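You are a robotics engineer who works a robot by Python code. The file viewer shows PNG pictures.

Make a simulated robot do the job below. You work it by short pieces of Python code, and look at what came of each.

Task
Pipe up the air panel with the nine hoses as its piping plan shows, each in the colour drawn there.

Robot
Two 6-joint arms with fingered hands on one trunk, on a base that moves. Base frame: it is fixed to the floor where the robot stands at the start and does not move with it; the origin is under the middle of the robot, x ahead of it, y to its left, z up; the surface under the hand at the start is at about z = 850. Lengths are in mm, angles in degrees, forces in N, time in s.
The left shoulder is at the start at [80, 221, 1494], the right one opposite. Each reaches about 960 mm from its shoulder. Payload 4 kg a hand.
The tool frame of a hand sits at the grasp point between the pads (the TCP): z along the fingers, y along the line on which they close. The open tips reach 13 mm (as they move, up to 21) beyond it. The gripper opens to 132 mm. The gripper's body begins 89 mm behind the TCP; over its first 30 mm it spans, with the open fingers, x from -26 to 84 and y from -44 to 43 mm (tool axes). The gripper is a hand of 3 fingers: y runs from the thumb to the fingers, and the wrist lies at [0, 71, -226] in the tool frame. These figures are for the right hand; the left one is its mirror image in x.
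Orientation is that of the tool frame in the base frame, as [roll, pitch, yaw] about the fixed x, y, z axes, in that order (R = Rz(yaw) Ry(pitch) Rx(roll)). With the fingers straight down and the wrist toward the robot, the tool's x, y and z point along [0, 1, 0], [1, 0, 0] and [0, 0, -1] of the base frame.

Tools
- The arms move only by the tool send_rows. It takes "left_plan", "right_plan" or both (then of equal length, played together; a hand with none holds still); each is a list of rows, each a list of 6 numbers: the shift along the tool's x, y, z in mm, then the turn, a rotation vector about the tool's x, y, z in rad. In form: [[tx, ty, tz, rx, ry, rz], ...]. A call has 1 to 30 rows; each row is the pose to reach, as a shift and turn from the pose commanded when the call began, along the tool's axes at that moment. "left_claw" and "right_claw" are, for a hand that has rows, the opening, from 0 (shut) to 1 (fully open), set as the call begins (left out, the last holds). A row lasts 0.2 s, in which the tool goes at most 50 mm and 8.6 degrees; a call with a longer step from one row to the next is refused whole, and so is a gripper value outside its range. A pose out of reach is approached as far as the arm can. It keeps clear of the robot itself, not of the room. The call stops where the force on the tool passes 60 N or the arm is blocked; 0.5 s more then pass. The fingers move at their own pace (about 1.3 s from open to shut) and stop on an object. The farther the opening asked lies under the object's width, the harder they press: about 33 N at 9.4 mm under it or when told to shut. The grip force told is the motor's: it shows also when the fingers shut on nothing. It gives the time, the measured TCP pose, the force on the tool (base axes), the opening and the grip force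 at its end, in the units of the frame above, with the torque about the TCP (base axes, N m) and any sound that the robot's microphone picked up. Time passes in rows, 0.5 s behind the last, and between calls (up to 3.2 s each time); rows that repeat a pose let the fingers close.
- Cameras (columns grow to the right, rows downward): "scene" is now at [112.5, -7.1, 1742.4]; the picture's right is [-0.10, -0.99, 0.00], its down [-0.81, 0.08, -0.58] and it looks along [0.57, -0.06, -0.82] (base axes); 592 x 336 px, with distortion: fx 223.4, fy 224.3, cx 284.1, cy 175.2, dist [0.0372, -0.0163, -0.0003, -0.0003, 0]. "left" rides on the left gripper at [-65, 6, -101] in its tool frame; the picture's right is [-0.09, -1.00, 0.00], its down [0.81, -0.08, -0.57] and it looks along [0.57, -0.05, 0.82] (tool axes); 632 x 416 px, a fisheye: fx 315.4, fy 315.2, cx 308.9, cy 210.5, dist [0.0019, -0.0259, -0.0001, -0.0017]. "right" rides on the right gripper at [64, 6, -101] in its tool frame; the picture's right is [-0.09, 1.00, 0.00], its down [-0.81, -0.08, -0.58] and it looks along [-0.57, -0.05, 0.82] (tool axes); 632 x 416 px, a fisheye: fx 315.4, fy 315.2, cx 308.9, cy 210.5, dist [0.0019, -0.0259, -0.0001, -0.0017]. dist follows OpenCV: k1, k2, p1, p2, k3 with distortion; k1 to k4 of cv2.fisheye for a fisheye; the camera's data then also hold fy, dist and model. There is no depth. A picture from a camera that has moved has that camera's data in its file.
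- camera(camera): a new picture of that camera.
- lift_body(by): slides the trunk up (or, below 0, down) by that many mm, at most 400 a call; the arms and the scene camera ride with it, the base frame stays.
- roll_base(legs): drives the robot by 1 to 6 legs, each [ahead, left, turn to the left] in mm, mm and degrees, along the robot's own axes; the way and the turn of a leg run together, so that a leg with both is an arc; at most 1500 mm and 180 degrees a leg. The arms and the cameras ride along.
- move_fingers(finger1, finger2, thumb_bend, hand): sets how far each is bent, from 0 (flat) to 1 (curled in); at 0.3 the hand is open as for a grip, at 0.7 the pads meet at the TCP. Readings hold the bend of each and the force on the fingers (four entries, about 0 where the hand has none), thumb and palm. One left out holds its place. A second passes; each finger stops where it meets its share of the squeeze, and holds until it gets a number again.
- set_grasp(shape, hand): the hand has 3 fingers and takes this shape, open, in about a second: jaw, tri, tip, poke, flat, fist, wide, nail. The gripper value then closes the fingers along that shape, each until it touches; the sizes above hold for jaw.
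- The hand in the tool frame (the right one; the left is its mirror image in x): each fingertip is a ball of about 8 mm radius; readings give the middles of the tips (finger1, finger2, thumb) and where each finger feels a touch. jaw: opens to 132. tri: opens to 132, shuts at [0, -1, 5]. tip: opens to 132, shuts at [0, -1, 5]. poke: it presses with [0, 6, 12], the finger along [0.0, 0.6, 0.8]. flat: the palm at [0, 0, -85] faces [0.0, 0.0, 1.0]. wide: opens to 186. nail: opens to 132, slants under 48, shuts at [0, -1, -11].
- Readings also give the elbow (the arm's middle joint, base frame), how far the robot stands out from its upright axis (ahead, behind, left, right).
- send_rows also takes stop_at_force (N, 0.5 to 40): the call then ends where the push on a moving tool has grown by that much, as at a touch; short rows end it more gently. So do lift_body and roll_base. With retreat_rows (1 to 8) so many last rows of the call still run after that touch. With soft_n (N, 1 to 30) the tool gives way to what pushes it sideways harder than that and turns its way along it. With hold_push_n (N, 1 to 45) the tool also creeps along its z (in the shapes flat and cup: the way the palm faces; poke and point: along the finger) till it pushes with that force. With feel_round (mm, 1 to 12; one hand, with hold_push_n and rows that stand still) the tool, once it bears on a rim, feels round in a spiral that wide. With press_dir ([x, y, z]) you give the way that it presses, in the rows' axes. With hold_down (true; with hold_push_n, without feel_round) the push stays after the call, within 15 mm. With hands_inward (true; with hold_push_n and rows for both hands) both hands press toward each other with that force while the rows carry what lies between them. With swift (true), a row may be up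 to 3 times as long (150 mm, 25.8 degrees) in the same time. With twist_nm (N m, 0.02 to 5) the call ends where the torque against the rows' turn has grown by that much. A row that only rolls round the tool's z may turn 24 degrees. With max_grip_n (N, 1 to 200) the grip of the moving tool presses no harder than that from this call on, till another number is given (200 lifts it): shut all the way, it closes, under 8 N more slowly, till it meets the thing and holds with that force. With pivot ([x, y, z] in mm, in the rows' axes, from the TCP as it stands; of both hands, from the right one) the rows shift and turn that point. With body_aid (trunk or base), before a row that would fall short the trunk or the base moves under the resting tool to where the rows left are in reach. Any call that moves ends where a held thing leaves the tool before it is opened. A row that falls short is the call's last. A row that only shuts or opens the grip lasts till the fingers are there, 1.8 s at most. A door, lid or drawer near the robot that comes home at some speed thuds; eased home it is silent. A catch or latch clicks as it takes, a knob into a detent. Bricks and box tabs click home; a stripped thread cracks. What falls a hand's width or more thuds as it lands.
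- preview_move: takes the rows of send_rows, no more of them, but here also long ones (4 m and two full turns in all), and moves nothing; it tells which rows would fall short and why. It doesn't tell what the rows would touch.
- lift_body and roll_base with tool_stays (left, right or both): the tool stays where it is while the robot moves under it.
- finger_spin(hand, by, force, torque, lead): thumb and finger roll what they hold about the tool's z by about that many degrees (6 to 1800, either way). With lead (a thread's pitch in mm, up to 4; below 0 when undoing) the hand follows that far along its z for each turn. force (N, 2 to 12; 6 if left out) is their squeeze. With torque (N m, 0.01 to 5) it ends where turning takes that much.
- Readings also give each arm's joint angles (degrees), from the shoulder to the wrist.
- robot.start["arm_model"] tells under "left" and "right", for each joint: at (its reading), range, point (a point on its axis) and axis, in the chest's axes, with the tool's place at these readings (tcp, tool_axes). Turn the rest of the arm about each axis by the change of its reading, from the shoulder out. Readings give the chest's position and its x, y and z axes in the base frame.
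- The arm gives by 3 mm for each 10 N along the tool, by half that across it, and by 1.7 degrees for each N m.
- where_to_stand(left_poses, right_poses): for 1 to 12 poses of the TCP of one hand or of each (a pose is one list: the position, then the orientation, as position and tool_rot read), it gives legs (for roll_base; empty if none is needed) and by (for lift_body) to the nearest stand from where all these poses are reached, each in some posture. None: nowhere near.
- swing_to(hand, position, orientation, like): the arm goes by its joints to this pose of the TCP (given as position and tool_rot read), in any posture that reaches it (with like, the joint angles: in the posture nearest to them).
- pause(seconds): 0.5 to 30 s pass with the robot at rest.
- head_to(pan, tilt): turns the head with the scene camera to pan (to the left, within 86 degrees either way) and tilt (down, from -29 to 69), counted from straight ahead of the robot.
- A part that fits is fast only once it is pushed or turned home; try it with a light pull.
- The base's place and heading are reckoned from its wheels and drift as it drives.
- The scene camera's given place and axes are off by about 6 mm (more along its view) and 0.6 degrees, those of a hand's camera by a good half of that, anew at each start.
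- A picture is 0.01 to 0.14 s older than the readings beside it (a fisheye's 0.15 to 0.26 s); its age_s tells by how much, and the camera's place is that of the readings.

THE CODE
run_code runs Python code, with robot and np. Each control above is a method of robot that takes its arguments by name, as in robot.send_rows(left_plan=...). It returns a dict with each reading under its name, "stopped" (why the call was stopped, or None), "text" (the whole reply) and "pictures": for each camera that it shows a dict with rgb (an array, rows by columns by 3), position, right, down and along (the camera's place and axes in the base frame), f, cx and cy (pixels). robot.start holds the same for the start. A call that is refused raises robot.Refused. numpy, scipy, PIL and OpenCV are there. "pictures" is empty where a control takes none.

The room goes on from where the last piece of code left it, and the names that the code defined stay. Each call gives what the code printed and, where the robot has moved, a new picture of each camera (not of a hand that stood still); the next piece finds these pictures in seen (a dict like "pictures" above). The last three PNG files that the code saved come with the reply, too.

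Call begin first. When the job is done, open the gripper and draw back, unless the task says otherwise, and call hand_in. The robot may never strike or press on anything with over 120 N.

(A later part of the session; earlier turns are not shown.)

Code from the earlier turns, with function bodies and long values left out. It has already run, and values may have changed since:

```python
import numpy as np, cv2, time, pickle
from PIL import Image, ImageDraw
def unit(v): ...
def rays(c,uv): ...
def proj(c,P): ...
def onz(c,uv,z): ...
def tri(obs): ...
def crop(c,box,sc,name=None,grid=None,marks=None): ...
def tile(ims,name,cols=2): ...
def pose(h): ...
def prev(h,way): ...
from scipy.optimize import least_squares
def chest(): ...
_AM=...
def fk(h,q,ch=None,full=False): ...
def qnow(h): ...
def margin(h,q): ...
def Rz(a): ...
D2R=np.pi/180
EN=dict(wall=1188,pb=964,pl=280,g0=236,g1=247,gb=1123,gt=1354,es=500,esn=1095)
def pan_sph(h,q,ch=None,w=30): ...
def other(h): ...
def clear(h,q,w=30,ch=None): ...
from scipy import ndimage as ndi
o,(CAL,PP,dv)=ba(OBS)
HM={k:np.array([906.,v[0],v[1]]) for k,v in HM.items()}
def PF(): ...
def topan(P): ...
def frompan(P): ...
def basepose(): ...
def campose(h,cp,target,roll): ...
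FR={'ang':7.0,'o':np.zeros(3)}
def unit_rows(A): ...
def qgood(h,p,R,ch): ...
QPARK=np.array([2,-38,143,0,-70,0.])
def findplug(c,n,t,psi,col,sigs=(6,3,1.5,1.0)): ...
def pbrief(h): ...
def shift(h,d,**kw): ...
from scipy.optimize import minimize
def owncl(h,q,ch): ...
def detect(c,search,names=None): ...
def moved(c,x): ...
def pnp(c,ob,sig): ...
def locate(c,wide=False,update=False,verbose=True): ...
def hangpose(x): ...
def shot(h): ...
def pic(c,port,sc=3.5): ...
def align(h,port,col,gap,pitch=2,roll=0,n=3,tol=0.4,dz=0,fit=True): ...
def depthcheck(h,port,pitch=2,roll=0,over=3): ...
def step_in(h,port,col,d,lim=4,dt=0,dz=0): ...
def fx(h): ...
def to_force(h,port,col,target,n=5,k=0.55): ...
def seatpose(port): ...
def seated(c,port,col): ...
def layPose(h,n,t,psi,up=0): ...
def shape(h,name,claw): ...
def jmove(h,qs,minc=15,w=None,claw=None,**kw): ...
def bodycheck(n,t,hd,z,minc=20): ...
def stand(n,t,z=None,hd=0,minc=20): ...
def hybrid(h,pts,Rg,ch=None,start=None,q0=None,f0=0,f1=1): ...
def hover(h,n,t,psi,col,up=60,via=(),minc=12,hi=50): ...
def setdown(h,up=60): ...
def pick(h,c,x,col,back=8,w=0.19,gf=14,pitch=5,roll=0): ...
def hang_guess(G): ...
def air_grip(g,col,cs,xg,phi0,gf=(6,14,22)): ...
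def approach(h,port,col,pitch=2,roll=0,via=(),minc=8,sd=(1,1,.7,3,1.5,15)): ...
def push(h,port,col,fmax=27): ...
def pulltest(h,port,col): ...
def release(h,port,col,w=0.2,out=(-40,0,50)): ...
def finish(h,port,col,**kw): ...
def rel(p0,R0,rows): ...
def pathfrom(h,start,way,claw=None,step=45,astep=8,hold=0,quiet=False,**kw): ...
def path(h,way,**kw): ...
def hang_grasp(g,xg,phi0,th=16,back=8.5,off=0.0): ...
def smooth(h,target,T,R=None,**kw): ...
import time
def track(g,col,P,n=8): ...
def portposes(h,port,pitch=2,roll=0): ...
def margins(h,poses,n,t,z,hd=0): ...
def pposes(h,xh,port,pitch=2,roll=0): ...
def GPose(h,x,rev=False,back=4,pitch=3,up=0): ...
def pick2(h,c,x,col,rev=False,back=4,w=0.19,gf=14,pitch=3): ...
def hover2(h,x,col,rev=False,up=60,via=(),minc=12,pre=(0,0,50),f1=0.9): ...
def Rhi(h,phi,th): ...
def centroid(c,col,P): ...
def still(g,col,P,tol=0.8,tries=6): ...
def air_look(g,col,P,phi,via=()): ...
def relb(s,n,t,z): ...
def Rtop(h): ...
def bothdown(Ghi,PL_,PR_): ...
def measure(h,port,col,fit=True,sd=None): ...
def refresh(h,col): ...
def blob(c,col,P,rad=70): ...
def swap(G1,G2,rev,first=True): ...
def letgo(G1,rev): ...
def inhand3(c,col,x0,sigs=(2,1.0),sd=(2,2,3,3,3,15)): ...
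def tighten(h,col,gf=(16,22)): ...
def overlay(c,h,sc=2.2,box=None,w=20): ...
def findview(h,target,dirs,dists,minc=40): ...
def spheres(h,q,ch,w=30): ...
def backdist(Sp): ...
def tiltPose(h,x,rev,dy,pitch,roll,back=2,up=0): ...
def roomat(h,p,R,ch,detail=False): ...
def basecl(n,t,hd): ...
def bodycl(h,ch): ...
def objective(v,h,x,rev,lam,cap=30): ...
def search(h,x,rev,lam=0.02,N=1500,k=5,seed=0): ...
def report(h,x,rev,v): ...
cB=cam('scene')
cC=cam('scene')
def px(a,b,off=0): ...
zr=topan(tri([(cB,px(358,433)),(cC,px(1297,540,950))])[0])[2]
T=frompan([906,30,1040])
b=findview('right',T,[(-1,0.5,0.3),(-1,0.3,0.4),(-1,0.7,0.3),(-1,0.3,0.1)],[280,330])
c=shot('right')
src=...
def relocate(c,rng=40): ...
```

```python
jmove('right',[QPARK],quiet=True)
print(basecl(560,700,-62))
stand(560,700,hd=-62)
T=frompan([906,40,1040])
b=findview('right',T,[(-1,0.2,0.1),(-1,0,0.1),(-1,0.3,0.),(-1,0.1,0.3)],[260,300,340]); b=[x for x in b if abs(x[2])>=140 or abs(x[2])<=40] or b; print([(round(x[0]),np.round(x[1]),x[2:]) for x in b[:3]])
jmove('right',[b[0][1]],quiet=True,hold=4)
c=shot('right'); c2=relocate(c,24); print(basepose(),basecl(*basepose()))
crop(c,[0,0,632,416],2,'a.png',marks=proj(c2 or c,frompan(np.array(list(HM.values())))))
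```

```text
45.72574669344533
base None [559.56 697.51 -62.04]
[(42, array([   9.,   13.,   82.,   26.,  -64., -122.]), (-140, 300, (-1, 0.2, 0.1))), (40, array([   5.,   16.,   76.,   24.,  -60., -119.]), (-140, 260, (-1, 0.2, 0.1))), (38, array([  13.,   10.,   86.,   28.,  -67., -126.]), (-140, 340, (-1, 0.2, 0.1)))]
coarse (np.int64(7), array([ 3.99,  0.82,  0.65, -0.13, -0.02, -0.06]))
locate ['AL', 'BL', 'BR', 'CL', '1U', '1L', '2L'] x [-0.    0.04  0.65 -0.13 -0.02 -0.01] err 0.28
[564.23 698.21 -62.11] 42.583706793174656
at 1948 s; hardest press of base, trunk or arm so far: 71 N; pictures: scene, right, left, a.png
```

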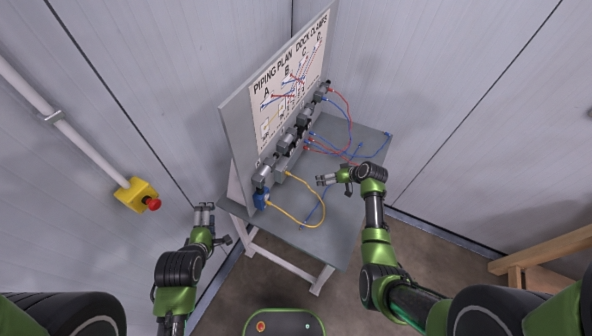

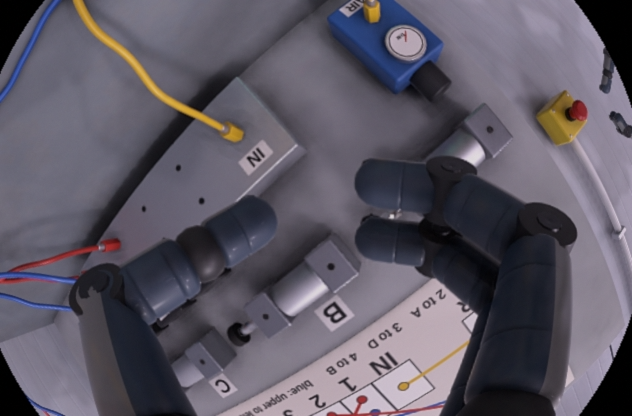

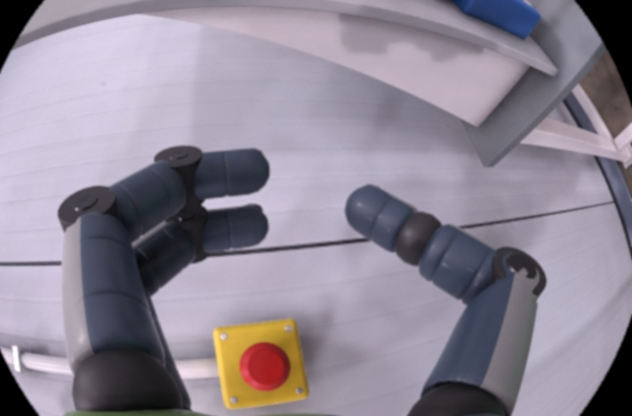

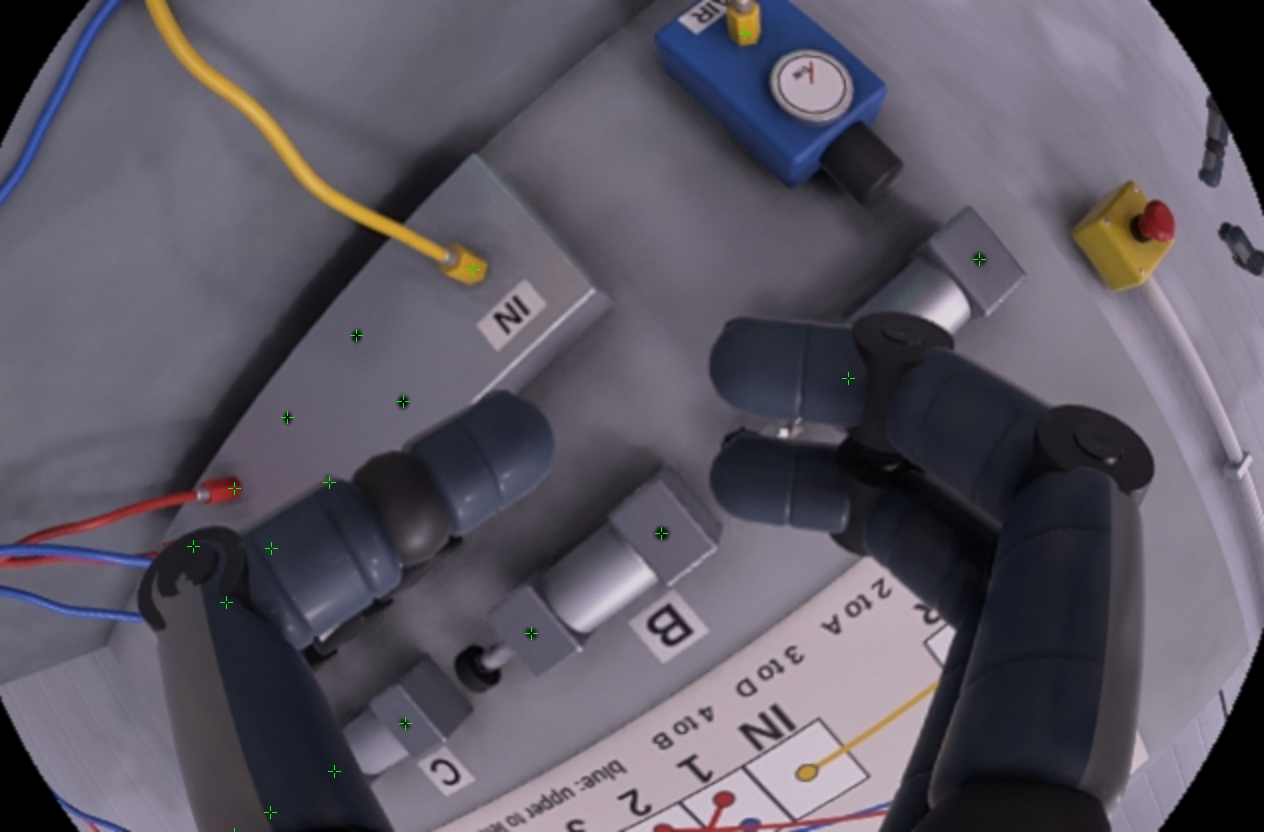

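```python
def viewq(h,cp,T,minc=35,near=None,rolls=range(-180,180,15)):
    near=qnow(h) if near is None else near; best=[]
    for roll in rolls:
        p,R=campose(h,frompan(cp),frompan(T),roll); q,m=qgood(h,p,R,chest())
        if m>5:
            cl=clear(h,q,20)
            if cl[0]>minc and owncl(h,q,chest())>10: best.append((min(m,20)-0.05*np.abs(q-near).sum(),q,roll,cl))
    best.sort(key=lambda b:-b[0]); return best
for cp,T in[((1020,450,1050),(1090,200,950)),((1070,430,1020),(1090,200,930)),((1040,380,1330),(1090,200,950)),((1080,330,1300),(1080,170,860)),((1100,380,1000),(1070,170,900)),((1080,300,1250),(1080,170,860))]:
    b=viewq('left',cp,T); print(cp,[(np.round(x[1]),x[2],round(x[3][0]),x[3][1]) for x in b[:3]])
```

```text
(1020, 450, 1050) [(array([ 33.,   5.,  52.,  87., -90., -56.]), 15, 49, 'wall'), (array([ 31.,   4.,  48., 100., -89., -51.]), 0, 68, 'panel'), (array([ 27.,   2.,  48., 114., -87., -45.]), -15, 63, 'panel')]
(1070, 430, 1020) [(array([ 17.,   6.,  37., 145., -82., -22.]), -60, 66, 'gusset')]
(1040, 380, 1330) []
(1080, 330, 1300) []
(1100, 380, 1000) []
(1080, 300, 1250) []
at 1948 s; hardest press of base, trunk or arm so far: 71 N; pictures: none, as the robot has not moved
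```

```python
src='''
def envcl(h,q,ch=None,w=20):
    D=backdist(pan_sph(h,q,ch,w)); k=min(D,key=lambda k:D[k].min()); return D[k].min(),k,int(D[k].argmin())
def viewopt(h,cp,T,minc=35,q0s=None,ch=None,wn=0.0003):
    ch=chest() if ch is None else ch; cp=frompan(cp); T=frompan(T); qn=qnow(h)
    def info(q):
        p,R=fk(h,q,ch); pc=p+R@CAL[h][0]; Rc=R@CAL[h][1]; d=Rc.T@unit(T-pc); return pc,d
    aimd=unit([0,-0.25,1])
    def f(q):
        pc,d=info(q); ang=np.degrees(np.arccos(np.clip(d@aimd,-1,1)))
        return (np.linalg.norm(pc-cp)/30)**2+(ang/18)**2+max(0,minc-envcl(h,q,ch)[0])**2/10+max(0,8-margin(h,q))**2+max(0,20-abs(q[4]))**2/10+max(0,q[4])+wn*((q-qn)**2).sum()+max(0,20-q[2])**2/5
    out=[]
    for q0 in (q0s or [qn,np.array([20,10,50,100,-80,-50.]),np.array([10,40,40,30,-80,60.]),np.array([10,30,70,30,-60,-100.])]):
        o=minimize(f,q0,method='Powell',options=dict(maxfev=1500,xtol=.1,ftol=1e-3)); out.append((o.fun,o.x))
    out.sort(key=lambda a:a[0]); q=out[0][1]; pc,d=info(q)
    print('view',np.round(q),'cam',np.round(topan(pc)),'dir',d,envcl(h,q,ch)); return q
'''
open('lib43.py','w').write(src); exec(src)
QV=[viewopt('left',cp,T) for cp,T in[((1010,460,1050),(1090,220,1000)),((1100,400,1000),(1060,200,920)),((1050,380,1350),(1060,220,1050)),((1080,290,1250),(1080,170,860))]]
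```

```text
view [ 11. -17. 109. -21. -49. -54.] cam [1001.  458. 1051.] dir [-0.09 -0.32  0.94] (np.float64(37.29924948675061), 'estop', 27)
view [  9.  -5.  86. -45. -20. -76.] cam [1082.  408. 1000.] dir [-0.2  -0.26  0.94] (np.float64(34.93964515003756), 'gusset', 8)
view [ 23.  -3. 128.  57. -91.  64.] cam [1042.  380. 1346.] dir [ 0.13 -0.12  0.98] (np.float64(53.588542669756464), 'estop', 11)
view [ 15.   8. 108.  41. -97.  63.] cam [1067.  299. 1254.] dir [ 0.22 -0.26  0.94] (np.float64(34.82998602051913), 'gusset', 16)
at 1948 s; hardest press of base, trunk or arm so far: 71 N; pictures: none, as the robot has not moved
```

```python
src='''
def freeq(h,q,ch,minc,So=None,w=20):
    if margin(h,q)<4 or q[4]>-14 or q[2]<14: return False
    Sp=pan_sph(h,q,ch,w); D=backdist(Sp)
    for k,v in D.items():
        if v.min()<(max(minc,15) if k in('estop','conduit') else minc): return False
    if So is not None and (np.linalg.norm(Sp[:,None,:3]-So[None,:,:3],axis=2)-Sp[:,None,3]-So[None,:,3]).min()<30: return False
    return owncl(h,q,ch)>5
def rrt(h,qg,minc=25,q0=None,ch=None,seed=0,tmax=60,res=2.0):
    ch=chest() if ch is None else ch; q0=qnow(h) if q0 is None else q0; o=other(h); So=pan_sph(o,qnow(o),ch,20)
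    wt=np.array([3,3,2,1,1,.6])/3; ok=lambda q:freeq(h,q,ch,minc,So)
    def seg(a,b):
        n=int(np.linalg.norm((b-a)*wt)/res*2)+1
        return all(ok(a+(b-a)*i/n) for i in sorted(range(1,n+1),key=lambda i:-(i&-i)))
    assert ok(qg),('goal',envcl(h,qg,ch))
    if seg(q0,qg): return [qg]
    rs=np.random.RandomState(seed); A=([q0],[-1]); B=([qg],[-1]); t0=time.time(); lo=np.maximum(np.minimum(q0,qg)-35,_AM[h]['lo']); hi=np.minimum(np.maximum(q0,qg)+35,_AM[h]['hi'])
    def ext(T,q):
        d=np.linalg.norm((np.array(T[0])-q)*wt,axis=1); i=int(d.argmin()); qn=q if d[i]<6 else T[0][i]+(q-T[0][i])*6/d[i]
        if not seg(T[0][i],qn): return 0
        T[0].append(qn); T[1].append(i); return 2 if d[i]<6 else 1
    def back(T):
        i=len(T[0])-1; L=[]
        while i>=0: L.append(T[0][i]); i=T[1][i]
        return L
    Ta,Tb=A,B
    while time.time()-t0<tmax:
        if ext(Ta,rs.uniform(lo,hi)):
            r=1
            while r==1: r=ext(Tb,Ta[0][-1])
            if r==2:
                P=back(A)[::-1]+back(B)[1:]; i=0; out=[]
                while i<len(P)-1:
                    j=next(j for j in range(len(P)-1,i,-1) if j==i+1 or seg(P[i],P[j])); out.append(P[j]); i=j
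                return out
        Ta,Tb=Tb,Ta
    raise RuntimeError('no path')
def jgo(h,qs,dq=3.0,dp=18,**kw):
    """slow joint move along checked way points, stopping at each corner"""
    for qn in qs:
        q=qnow(h); off=pose(h)[0]-fk(h,q)[0]; L=np.linalg.norm(fk(h,qn)[0]-fk(h,q)[0])
        n=int(max(1,np.ceil(np.abs(qn-q).max()/dq),np.ceil(L/dp))); way=[]
        for i in range(1,n+1):
            p,R=fk(h,q+(qn-q)*i/n); way.append((p+off,R))
        k=max(1,int(np.ceil(len(way)/28))); tx=prev(h,way[::-1][::k][::-1])
        if 'fall short' in tx: raise RuntimeError(tx[:300])
        r=path(h,way,quiet=True,hold=2,**kw)
        if r['stopped'] or np.abs(qnow(h)-qn).max()>4: raise RuntimeError(f"joint move ended at {qnow(h)} {r['stopped']}")
'''
open('lib44.py','w').write(src); exec(src)
LV=[]
for q in QV[:2]:
    P=rrt('left',q,minc=25); print([np.round(a) for a in P]); jgo('left',P); shift('left',[0,0,0],hold=2,quiet=True); LV.append(shot('left'))
crop(LV[0],[0,0,632,416],2.4,'a.png',grid=50); crop(LV[1],[0,0,632,416],2.4,'b.png',grid=50)
```

```text
Traceback (most recent call last):
  File "code190", line 53, in <module>
    P=rrt('left',q,minc=25); print([np.round(a) for a in P]); jgo('left',P); shift('left',[0,0,0],hold=2,quiet=True); LV.append(shot('left'))
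AssertionError: ('goal', (np.float64(37.29924948675061), 'estop', 27))
at 1948 s; hardest press of base, trunk or arm so far: 71 N; pictures: none, as the robot has not moved
```

```python
print(owncl('left',QV[0],chest()),owncl('left',qnow('left'),chest()))
src=open('lib44.py').read().replace("owncl(h,q,ch)>5","owncl(h,q,ch)>-15"); open('lib44.py','w').write(src); exec(src)
LV=[]
for q in QV[:2]:
    P=rrt('left',q,minc=25); print([np.round(a) for a in P]); jgo('left',P); shift('left',[0,0,0],hold=2,quiet=True); LV.append(shot('left'))
crop(LV[0],[0,0,632,416],2.4,'a.png',grid=50); crop(LV[1],[0,0,632,416],2.4,'b.png',grid=50)
```

```text
-25.49720743632838 -15.974991614074185
Traceback (most recent call last):
  File "code191", line 5, in <module>
    P=rrt('left',q,minc=25); print([np.round(a) for a in P]); jgo('left',P); shift('left',[0,0,0],hold=2,quiet=True); LV.append(shot('left'))
AssertionError: ('goal', (np.float64(37.29924948675061), 'estop', 27))
at 1948 s; hardest press of base, trunk or arm so far: 71 N; pictures: none, as the robot has not moved
```

```python
src=open('lib44.py').read().replace("owncl(h,q,ch)>-15","owncl(h,q,ch)>-30"); open('lib44.py','w').write(src); exec(src)
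LV=[]
for q in QV[:2]:
    P=rrt('left',q,minc=25); print([np.round(a) for a in P]); jgo('left',P); shift('left',[0,0,0],hold=2,quiet=True); LV.append(shot('left'))
crop(LV[0],[0,0,632,416],2.4,'a.png',grid=50); crop(LV[1],[0,0,632,416],2.4,'b.png',grid=50)
```

```text
[array([ 11., -17., 109., -21., -49., -54.])]
[array([  9.,  -5.,  86., -45., -20., -76.])]
at 1957 s; hardest press of base, trunk or arm so far: 71 N; pictures: scene, left, a.png, b.png
```

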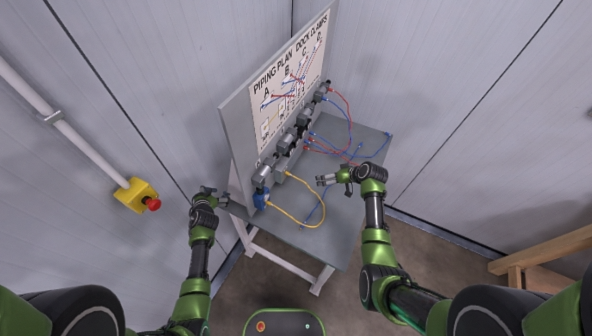

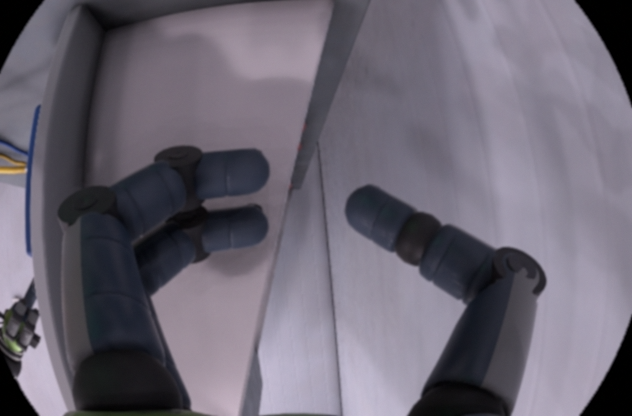

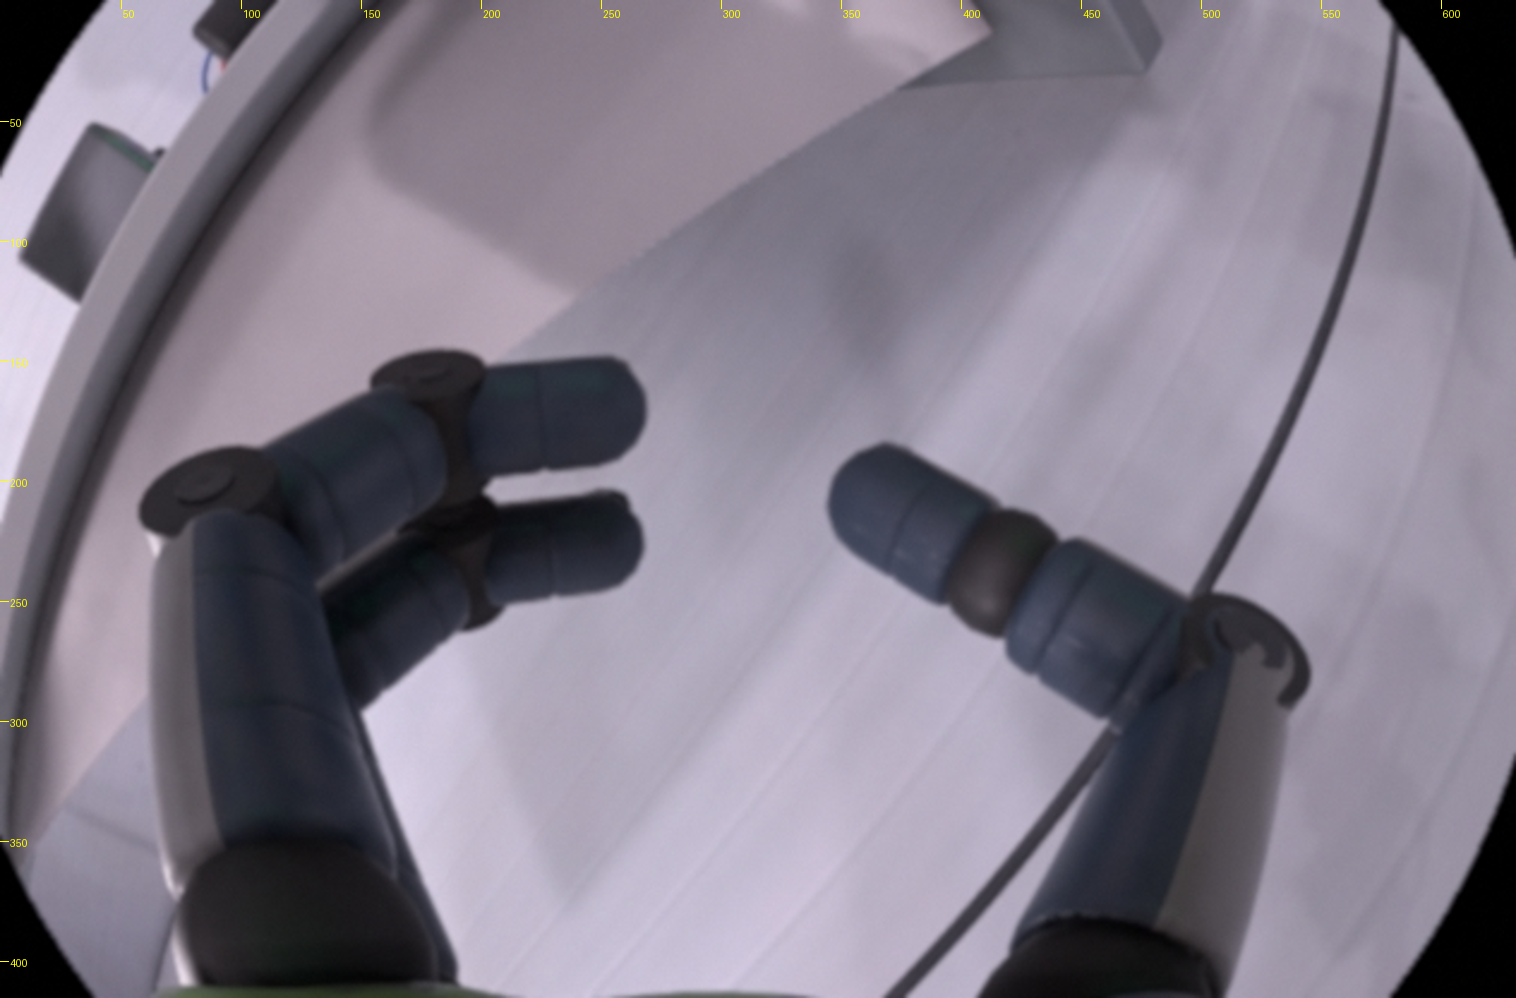

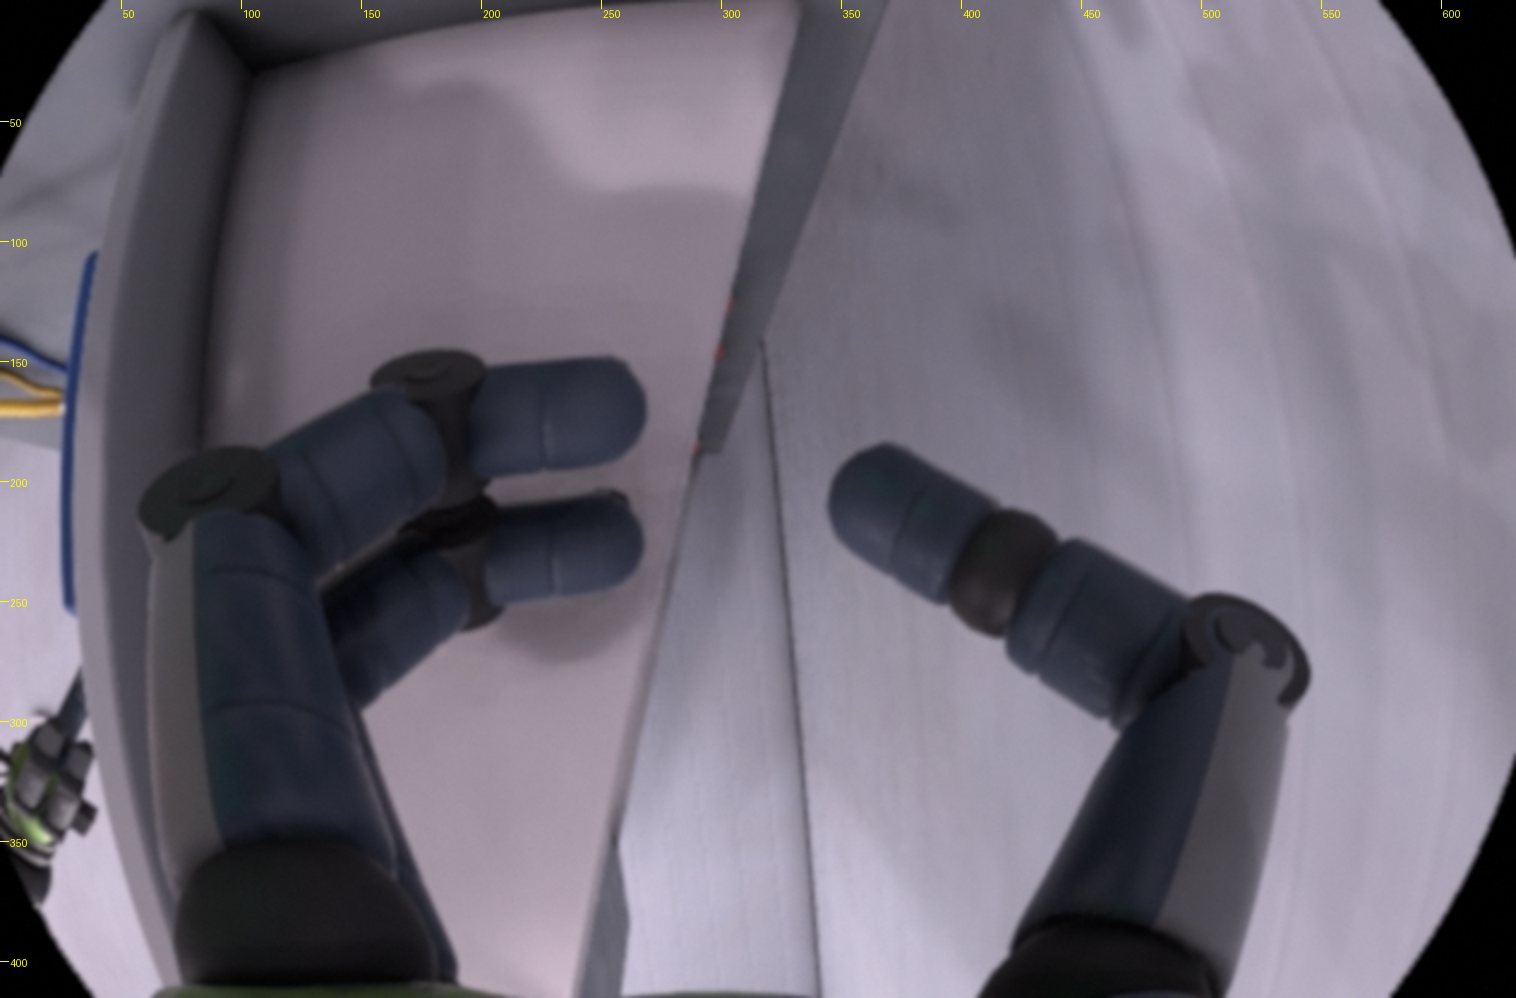

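```python
for q in QV[2:]:
    P=rrt('left',q,minc=25); print([np.round(a) for a in P]); jgo('left',P); shift('left',[0,0,0],hold=2,quiet=True); LV.append(shot('left'))
def edges(e=None):
    e=e or EN; pb,pl,g0,g1,gb,gt,w=[e[k] for k in('pb','pl','g0','g1','gb','gt','wall')]; tb=e.get('tb',1148); tl=e.get('tl',302)
    return [((gb,g1,850),(pb,g1,gt)),((gb,g0,850),(pb,g0,gt)),((gb,g1,850),(pb,g1,850)),((pb,g1,850),(pb,g1,gt)),((pb,pl,850),(pb,pl,1473)),((pb-14,pl,850),(pb-14,pl,1473)),((pb,pl,1473),(pb,-500,1473)),((pb,g0,850),(pb,-500,850)),((gb,g0,850),(pb,g0,850)),
      ((tb,tl,850),(tb,-570,850)),((tb,tl,850),(500,tl,850)),((w,-655,500),(w,-655,1600)),((w,365,500),(w,365,1600))]
def wire(c,sc=1.55,E=None,box=(0,0,632,416),gam=0.8):
    d=dict(c); d['rgb']=(255*(c['rgb']/255.)**gam).astype(np.uint8); I=crop(d,box,sc); D=ImageDraw.Draw(I)
    for a,b in (E or edges()):
        P=frompan(np.linspace(a,b,120)); ok=unit_rows(P-c['position'])@c['along']>0.4; uv=(proj(c,P)-box[:2]+.5)*sc
        for u in uv[ok]: D.point(tuple(u),fill=(255,255,0)); D.point((u[0]+1,u[1]),fill=(255,0,0))
    return I
tile([wire(c) for c in LV],'a.png')
```

```text
[array([  9.,  -8., 101., -18., -52., -27.]), array([ 12.,  -6., 114.,  20., -80.,  26.]), array([ 23.,  -3., 128.,  57., -91.,  64.])]
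[array([ 15.,   8., 108.,  41., -97.,  63.])]
at 1971 s; hardest press of base, trunk or arm so far: 71 N; pictures: scene, left, a.png
```

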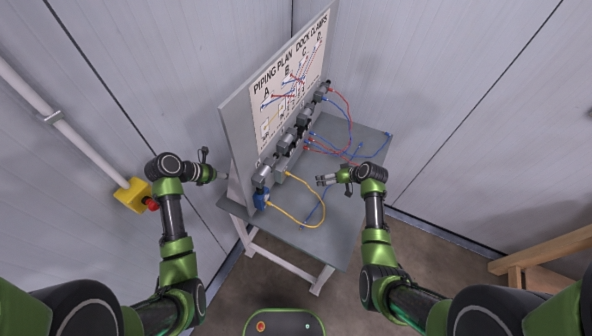

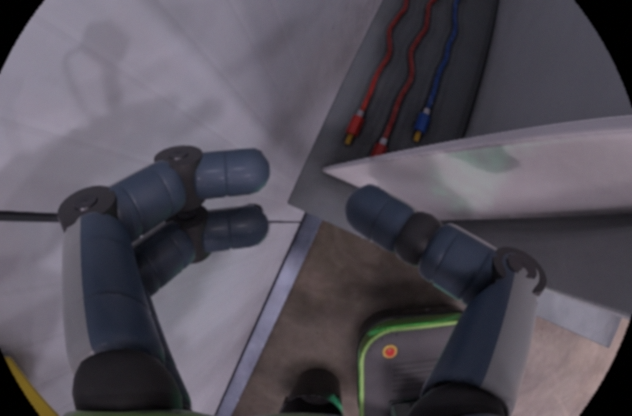

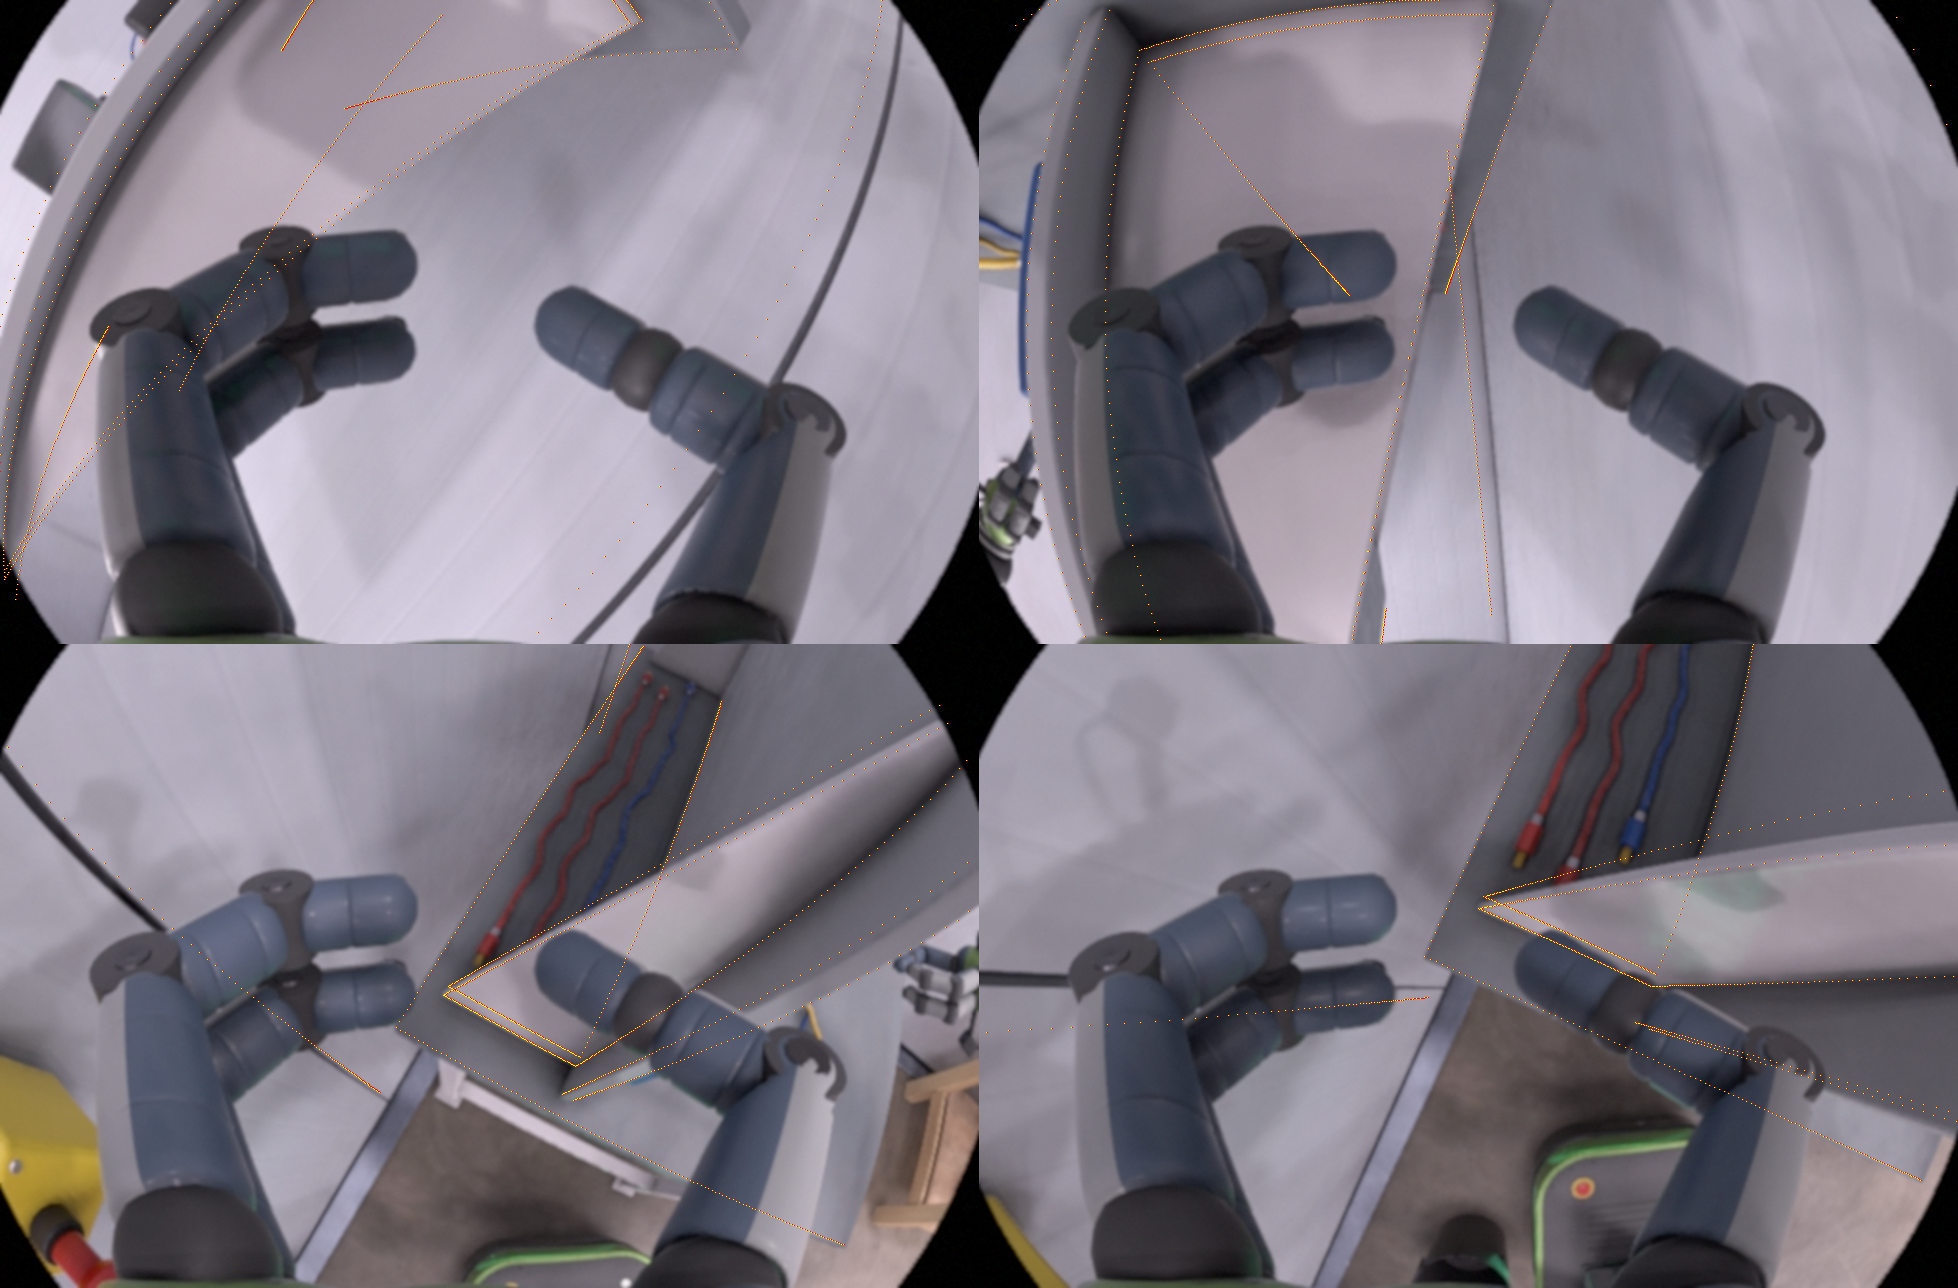

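```python
def dark(c,uv,nrm,r=8):
    g=cv2.GaussianBlur(c['rgb'].astype(np.float32).mean(2),(0,0),1.0); s_=np.arange(-r,r+.1,.25); pts=np.array(uv)+np.outer(s_,unit(nrm))
    v=ndi.map_coordinates(g,[pts[:,1],pts[:,0]],order=1); w=np.maximum(0,(v.min()+v.max())/2-v); return np.array(uv)+unit(nrm)*(w@s_)/w.sum()
obs=[(0,dark(LV[0],np.array(u)/2.4,n_)) for u,n_ in[((1388,100),(1,0)),((1300,410),(1,.4)),((1230,550),(1,.6)),((1000,875),(1,1))]]
obs+=[(2,dark(LV[2],np.array(u)/1.55,(1,-1))) for u in[(40,165),(120,245),(150,273)]]+[(3,dark(LV[3],np.array(u)/1.55,(0,1))) for u in[(40,334),(70,335),(430,343)]]
def f(x):
    out=[]
    for i,uv in obs:
        c=LV[i]; d=rays(c,uv)[0]@PF(); o=topan(c['position']); out.append(((x[0]-o[0])*d[1]-(x[1]-o[1])*d[0])/np.hypot(d[0],d[1]))
    return np.array(out)
o=least_squares(f,[1190,365]); print('seam',o.x,o.fun)
for i in(3,): print('plugs',topan(onz(LV[3],[(355,127),(423,122),(379,150)],857)))
x1,e=findplug(LV[3],1105,172,90,'red'); print(x1,e); x3,e=findplug(LV[3],1023,129,90,'blue'); print(x3,e)
wire(LV[3],4,box=(270,0,632,240)).save('a.png'); wire(LV[2],4,box=(240,0,632,300)).save('b.png')
```

```text
seam [1230.37  367.16] [ 0.33  0.13  0.16 -0.09 -0.34 -0.3  -0.21  0.23  0.28 -0.13]
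plugs [[1105.7   178.05  856.98]
 [1025.97  133.16  856.98]
 [1065.53  193.91  856.98]]
[1106.97  175.86   89.37] 0.09309895443330182
[1027.11  135.08   90.63] 0.10573719031355154
at 1971 s; hardest press of base, trunk or arm so far: 71 N; pictures: a.png, b.png
```

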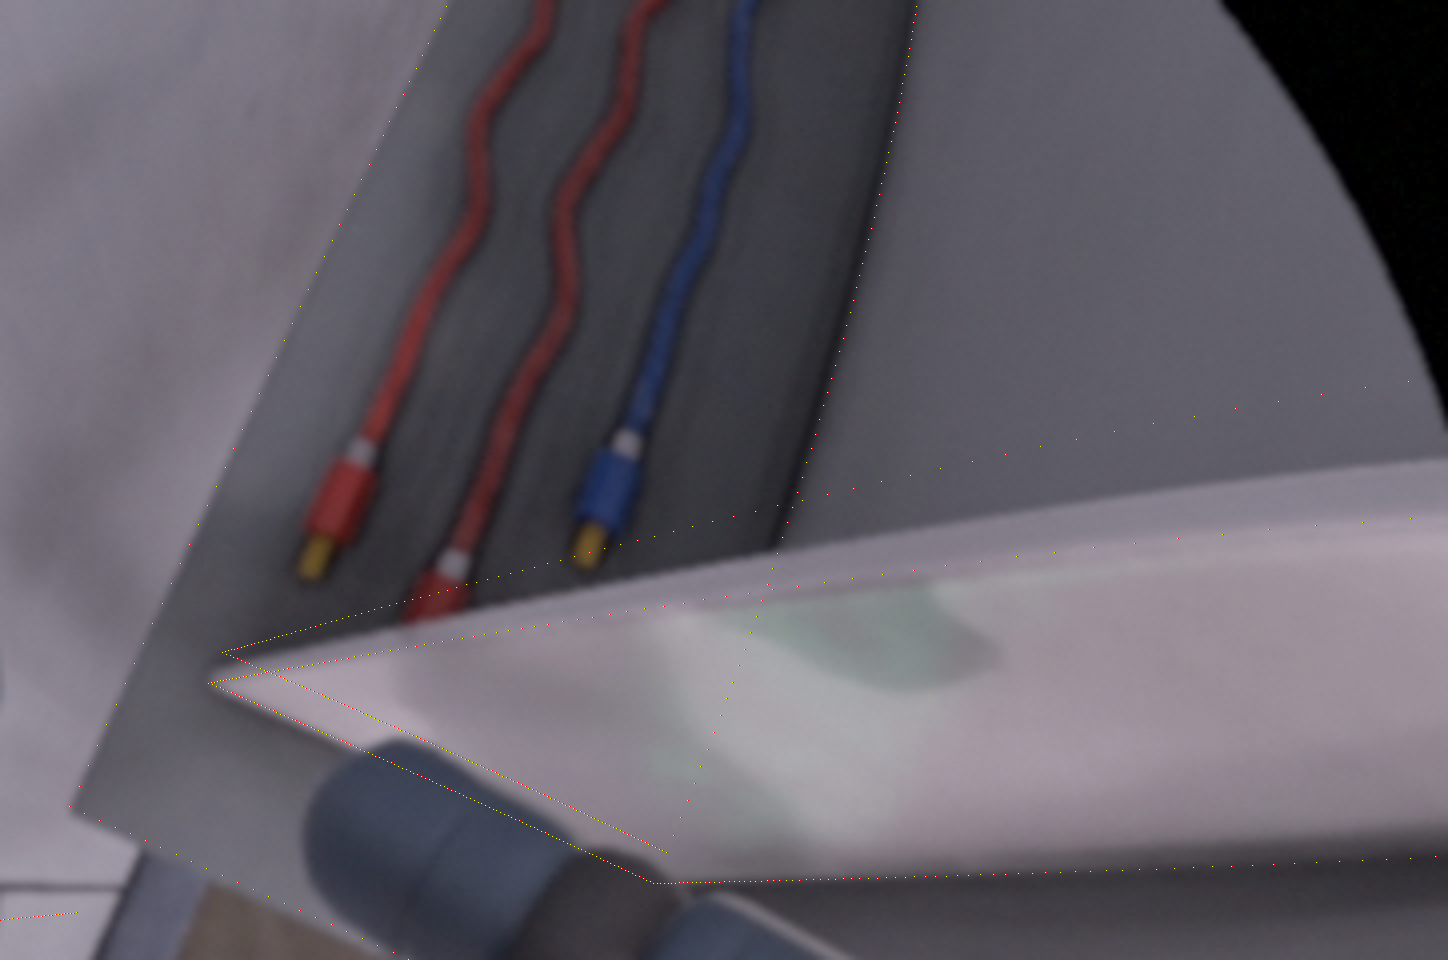

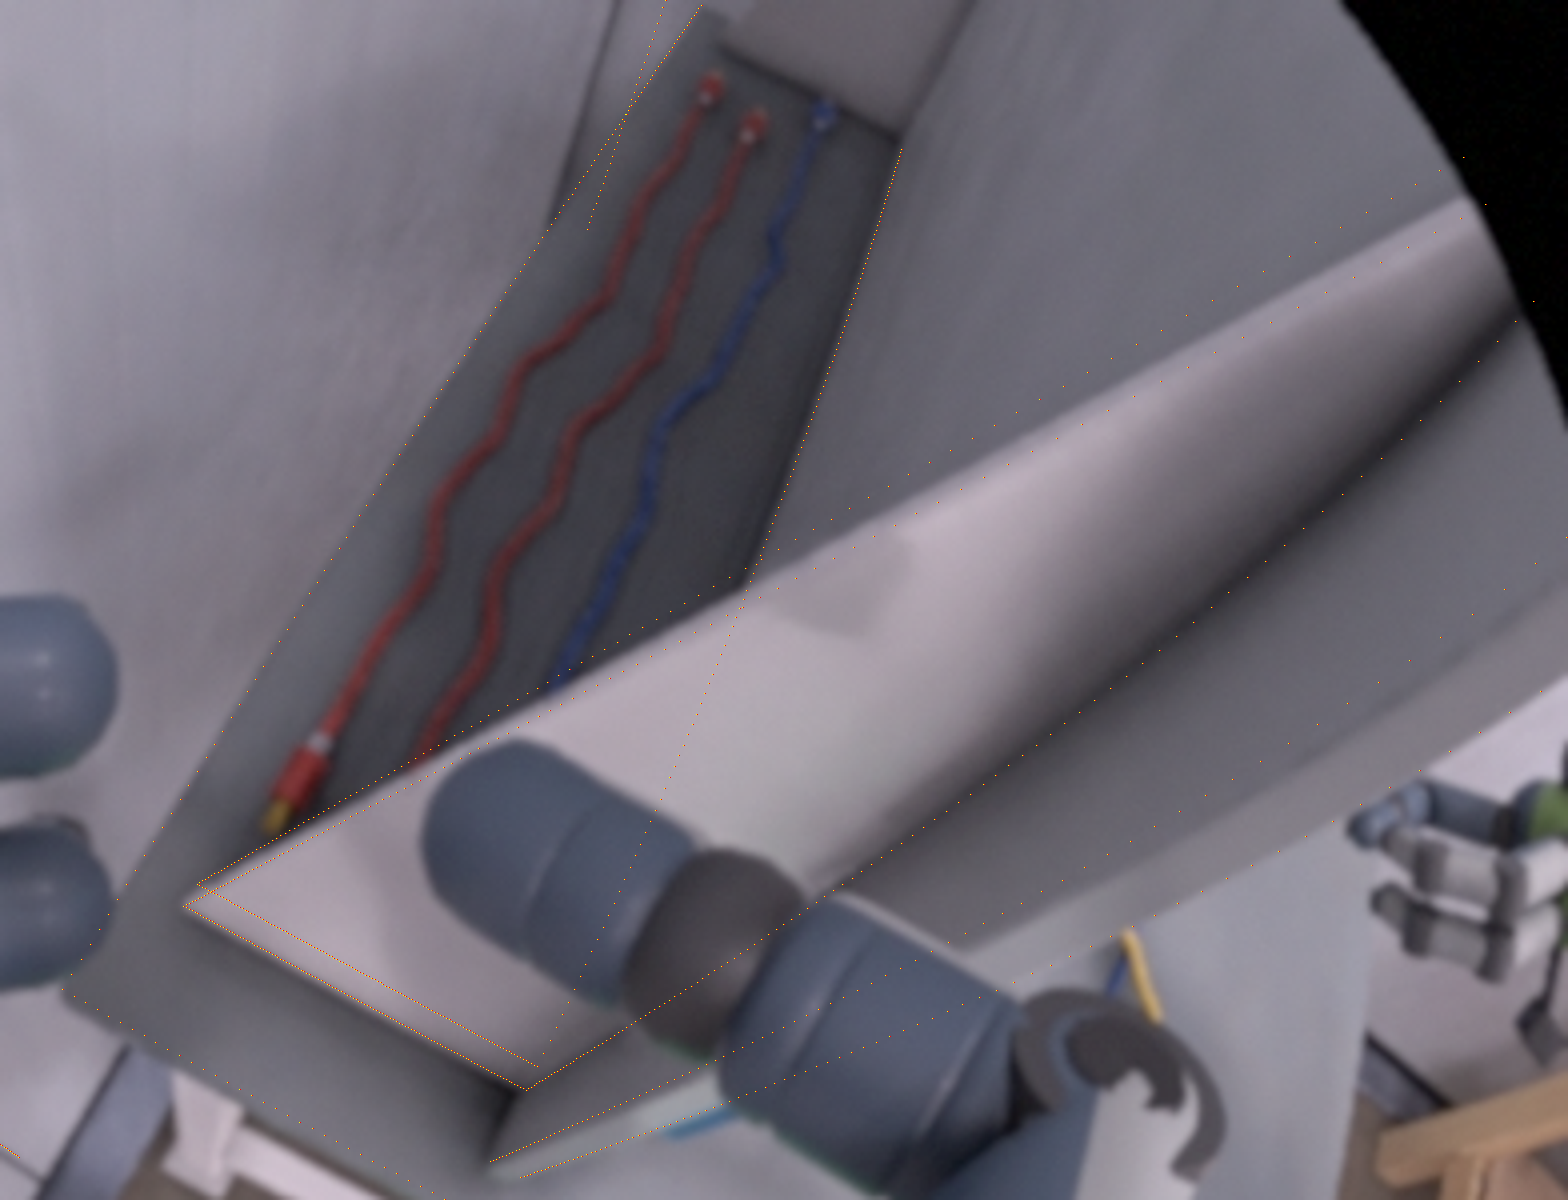

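```python
EN.update(wall=1228,g0=241,g1=248,esn=1100)
src=open('lib40.py').read().replace("[1190,e['es']+42,1256]","[1235,e['es']+42,1256]").replace("[1190,e['es']+20,2500]","[1235,e['es']+20,2500]").replace("[1155,e['es']-20,1250]","[1185,e['es']-20,1250]")
src=src[:src.index('_bo=')]; open('lib45.py','w').write(src); exec(src)
# a pose with the finger tips towards the wall
best=[]
for az in(-20,-35,-50):
  for th in(0,15,30):
    for z in(1340,1400):
      R=Rhi('left',az,th)
      qs=[qgood('left',frompan([n,345,z]),R,chest()) for n in(1160,1222)]
      if all(q is not None and m>6 for q,m in qs): best.append((min(m for q,m in qs),az,th,z,envcl('left',qs[0][0]),min(v[20:].min() for v in backdist(pan_sph('left',qs[1][0])).values()),np.round(qs[0][0])))
for b in best: print(b)
```

```text
(np.float64(18.27410985989392), -20, 0, 1340, (np.float64(59.41563154272944), 'wall', 8), np.float64(57.33586378792779), array([  8.,  -8., 128.,  13., -30.,  79.]))
(np.float64(12.990157630263354), -20, 0, 1400, (np.float64(59.39403604212271), 'wall', 8), np.float64(73.21369815126769), array([  8.,  -3., 134.,  10., -41.,  83.]))
(np.float64(14.156462595589971), -20, 15, 1340, (np.float64(56.006085765148555), 'wall', 1), np.float64(65.4004229847908), array([  9.,  -2., 133.,  10., -53.,  92.]))
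(np.float64(9.380601351850089), -20, 15, 1400, (np.float64(55.98355995791462), 'wall', 1), np.float64(65.35147909461011), array([  9.,   5., 138.,   9., -64.,  94.]))
(np.float64(12.984487194704656), -20, 30, 1340, (np.float64(51.97168615162764), 'wall', 1), np.float64(39.991662602878705), array([ 11.,   7., 134.,  13., -74., 102.]))
(np.float64(9.920230433730296), -20, 30, 1400, (np.float64(51.94428798652871), 'wall', 1), np.float64(39.940226632181975), array([ 11.,  15., 137.,  13., -85., 104.]))
(np.float64(18.852916964012252), -35, 0, 1340, (np.float64(50.12760756103148), 'wall', 8), np.float64(37.05887034787932), array([ 20.,  -8., 128.,  53., -43.,  46.]))
(np.float64(12.495210143629123), -35, 0, 1400, (np.float64(50.06954605983924), 'wall', 8), np.float64(44.27325946556789), array([ 20.,  -3., 135.,  45., -51.,  58.]))
(np.float64(13.848104350237264), -35, 15, 1340, (np.float64(47.09912032438638), 'wall', 1), np.float64(44.28553070816099), array([ 20.,  -2., 133.,  39., -61.,  71.]))
(np.float64(9.054787132924957), -35, 15, 1400, (np.float64(47.04273362166782), 'wall', 1), np.float64(44.18992337954731), array([ 20.,   5., 138.,  36., -70.,  78.]))
(np.float64(13.205381245383705), -35, 30, 1340, (np.float64(43.15779908427953), 'wall', 2), np.float64(29.830417408152243), array([ 21.,   7., 134.,  35., -80.,  87.]))
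(np.float64(10.148974680964102), -35, 30, 1400, (np.float64(43.103297830258725), 'wall', 2), np.float64(31.104603192860623), array([ 21.,  15., 137.,  35., -90.,  94.]))
(np.float64(22.53152191368855), -50, 0, 1340, (np.float64(38.96534700317238), 'wall', 9), np.float64(11.545027291898577), array([ 31.,  -5., 124.,  73., -63.,  34.]))
(np.float64(16.387541152191943), -50, 0, 1400, (np.float64(38.886691712165884), 'wall', 9), np.float64(11.459303981345329), array([ 31.,   0., 131.,  68., -67.,  45.]))
(np.float64(17.726713335230727), -50, 15, 1340, (np.float64(36.401034919860194), 'wall', 2), np.float64(7.402212578738272), array([ 30.,   1., 129.,  61., -75.,  57.]))
(np.float64(13.132955408008144), -50, 15, 1400, (np.float64(36.32370821471159), 'wall', 2), np.float64(7.316634160154081), array([ 30.,   8., 134.,  59., -81.,  67.]))
(np.float64(17.218791310753033), -50, 30, 1340, (np.float64(32.32437878128394), 'wall', 3), np.float64(-10.325685622377364), array([ 29.,  10., 130.,  54., -90.,  76.]))
(np.float64(14.291324696541977), -50, 30, 1400, (np.float64(32.25184262152675), 'wall', 3), np.float64(-10.751661732569346), array([ 29.,  18., 133.,  55., -96.,  85.]))
at 1971 s; hardest press of base, trunk or arm so far: 71 N; pictures: none, as the robot has not moved
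```

```python
R=Rhi('left',-20,15); q,m=qgood('left',frompan([1130,345,1340]),R,chest())
P=rrt('left',q,minc=25); print([np.round(a) for a in P]); jgo('left',P)
p,R=pose('left'); r=pathfrom('left',(p,R),[(frompan([1208,345,1340]),R)],step=3,stop_at_force=2,hold=2); print(envcl('left',qnow('left')))
c=shot('left'); LV.append(c)
pathfrom('left',pose('left'),[(p,R)],step=15)
Image.fromarray(c['rgb']).save('a.png')
```

```text
[array([  4.,  -5., 136.,   4., -52.,  96.])]
left pan=[1208.84  344.2  1341.38] F=[-0.58  0.25  0.5 ] w=26.1 g=0.0 stop=None
(np.float64(8.779859014501426), 'wall', 1)
left pan=[1130.75  341.28 1334.48] F=[ 0.06 -0.41 -0.6 ] w=26.1 g=0.1 stop=None
at 1982 s; hardest press of base, trunk or arm so far: 71 N; pictures: scene, left, a.png
```

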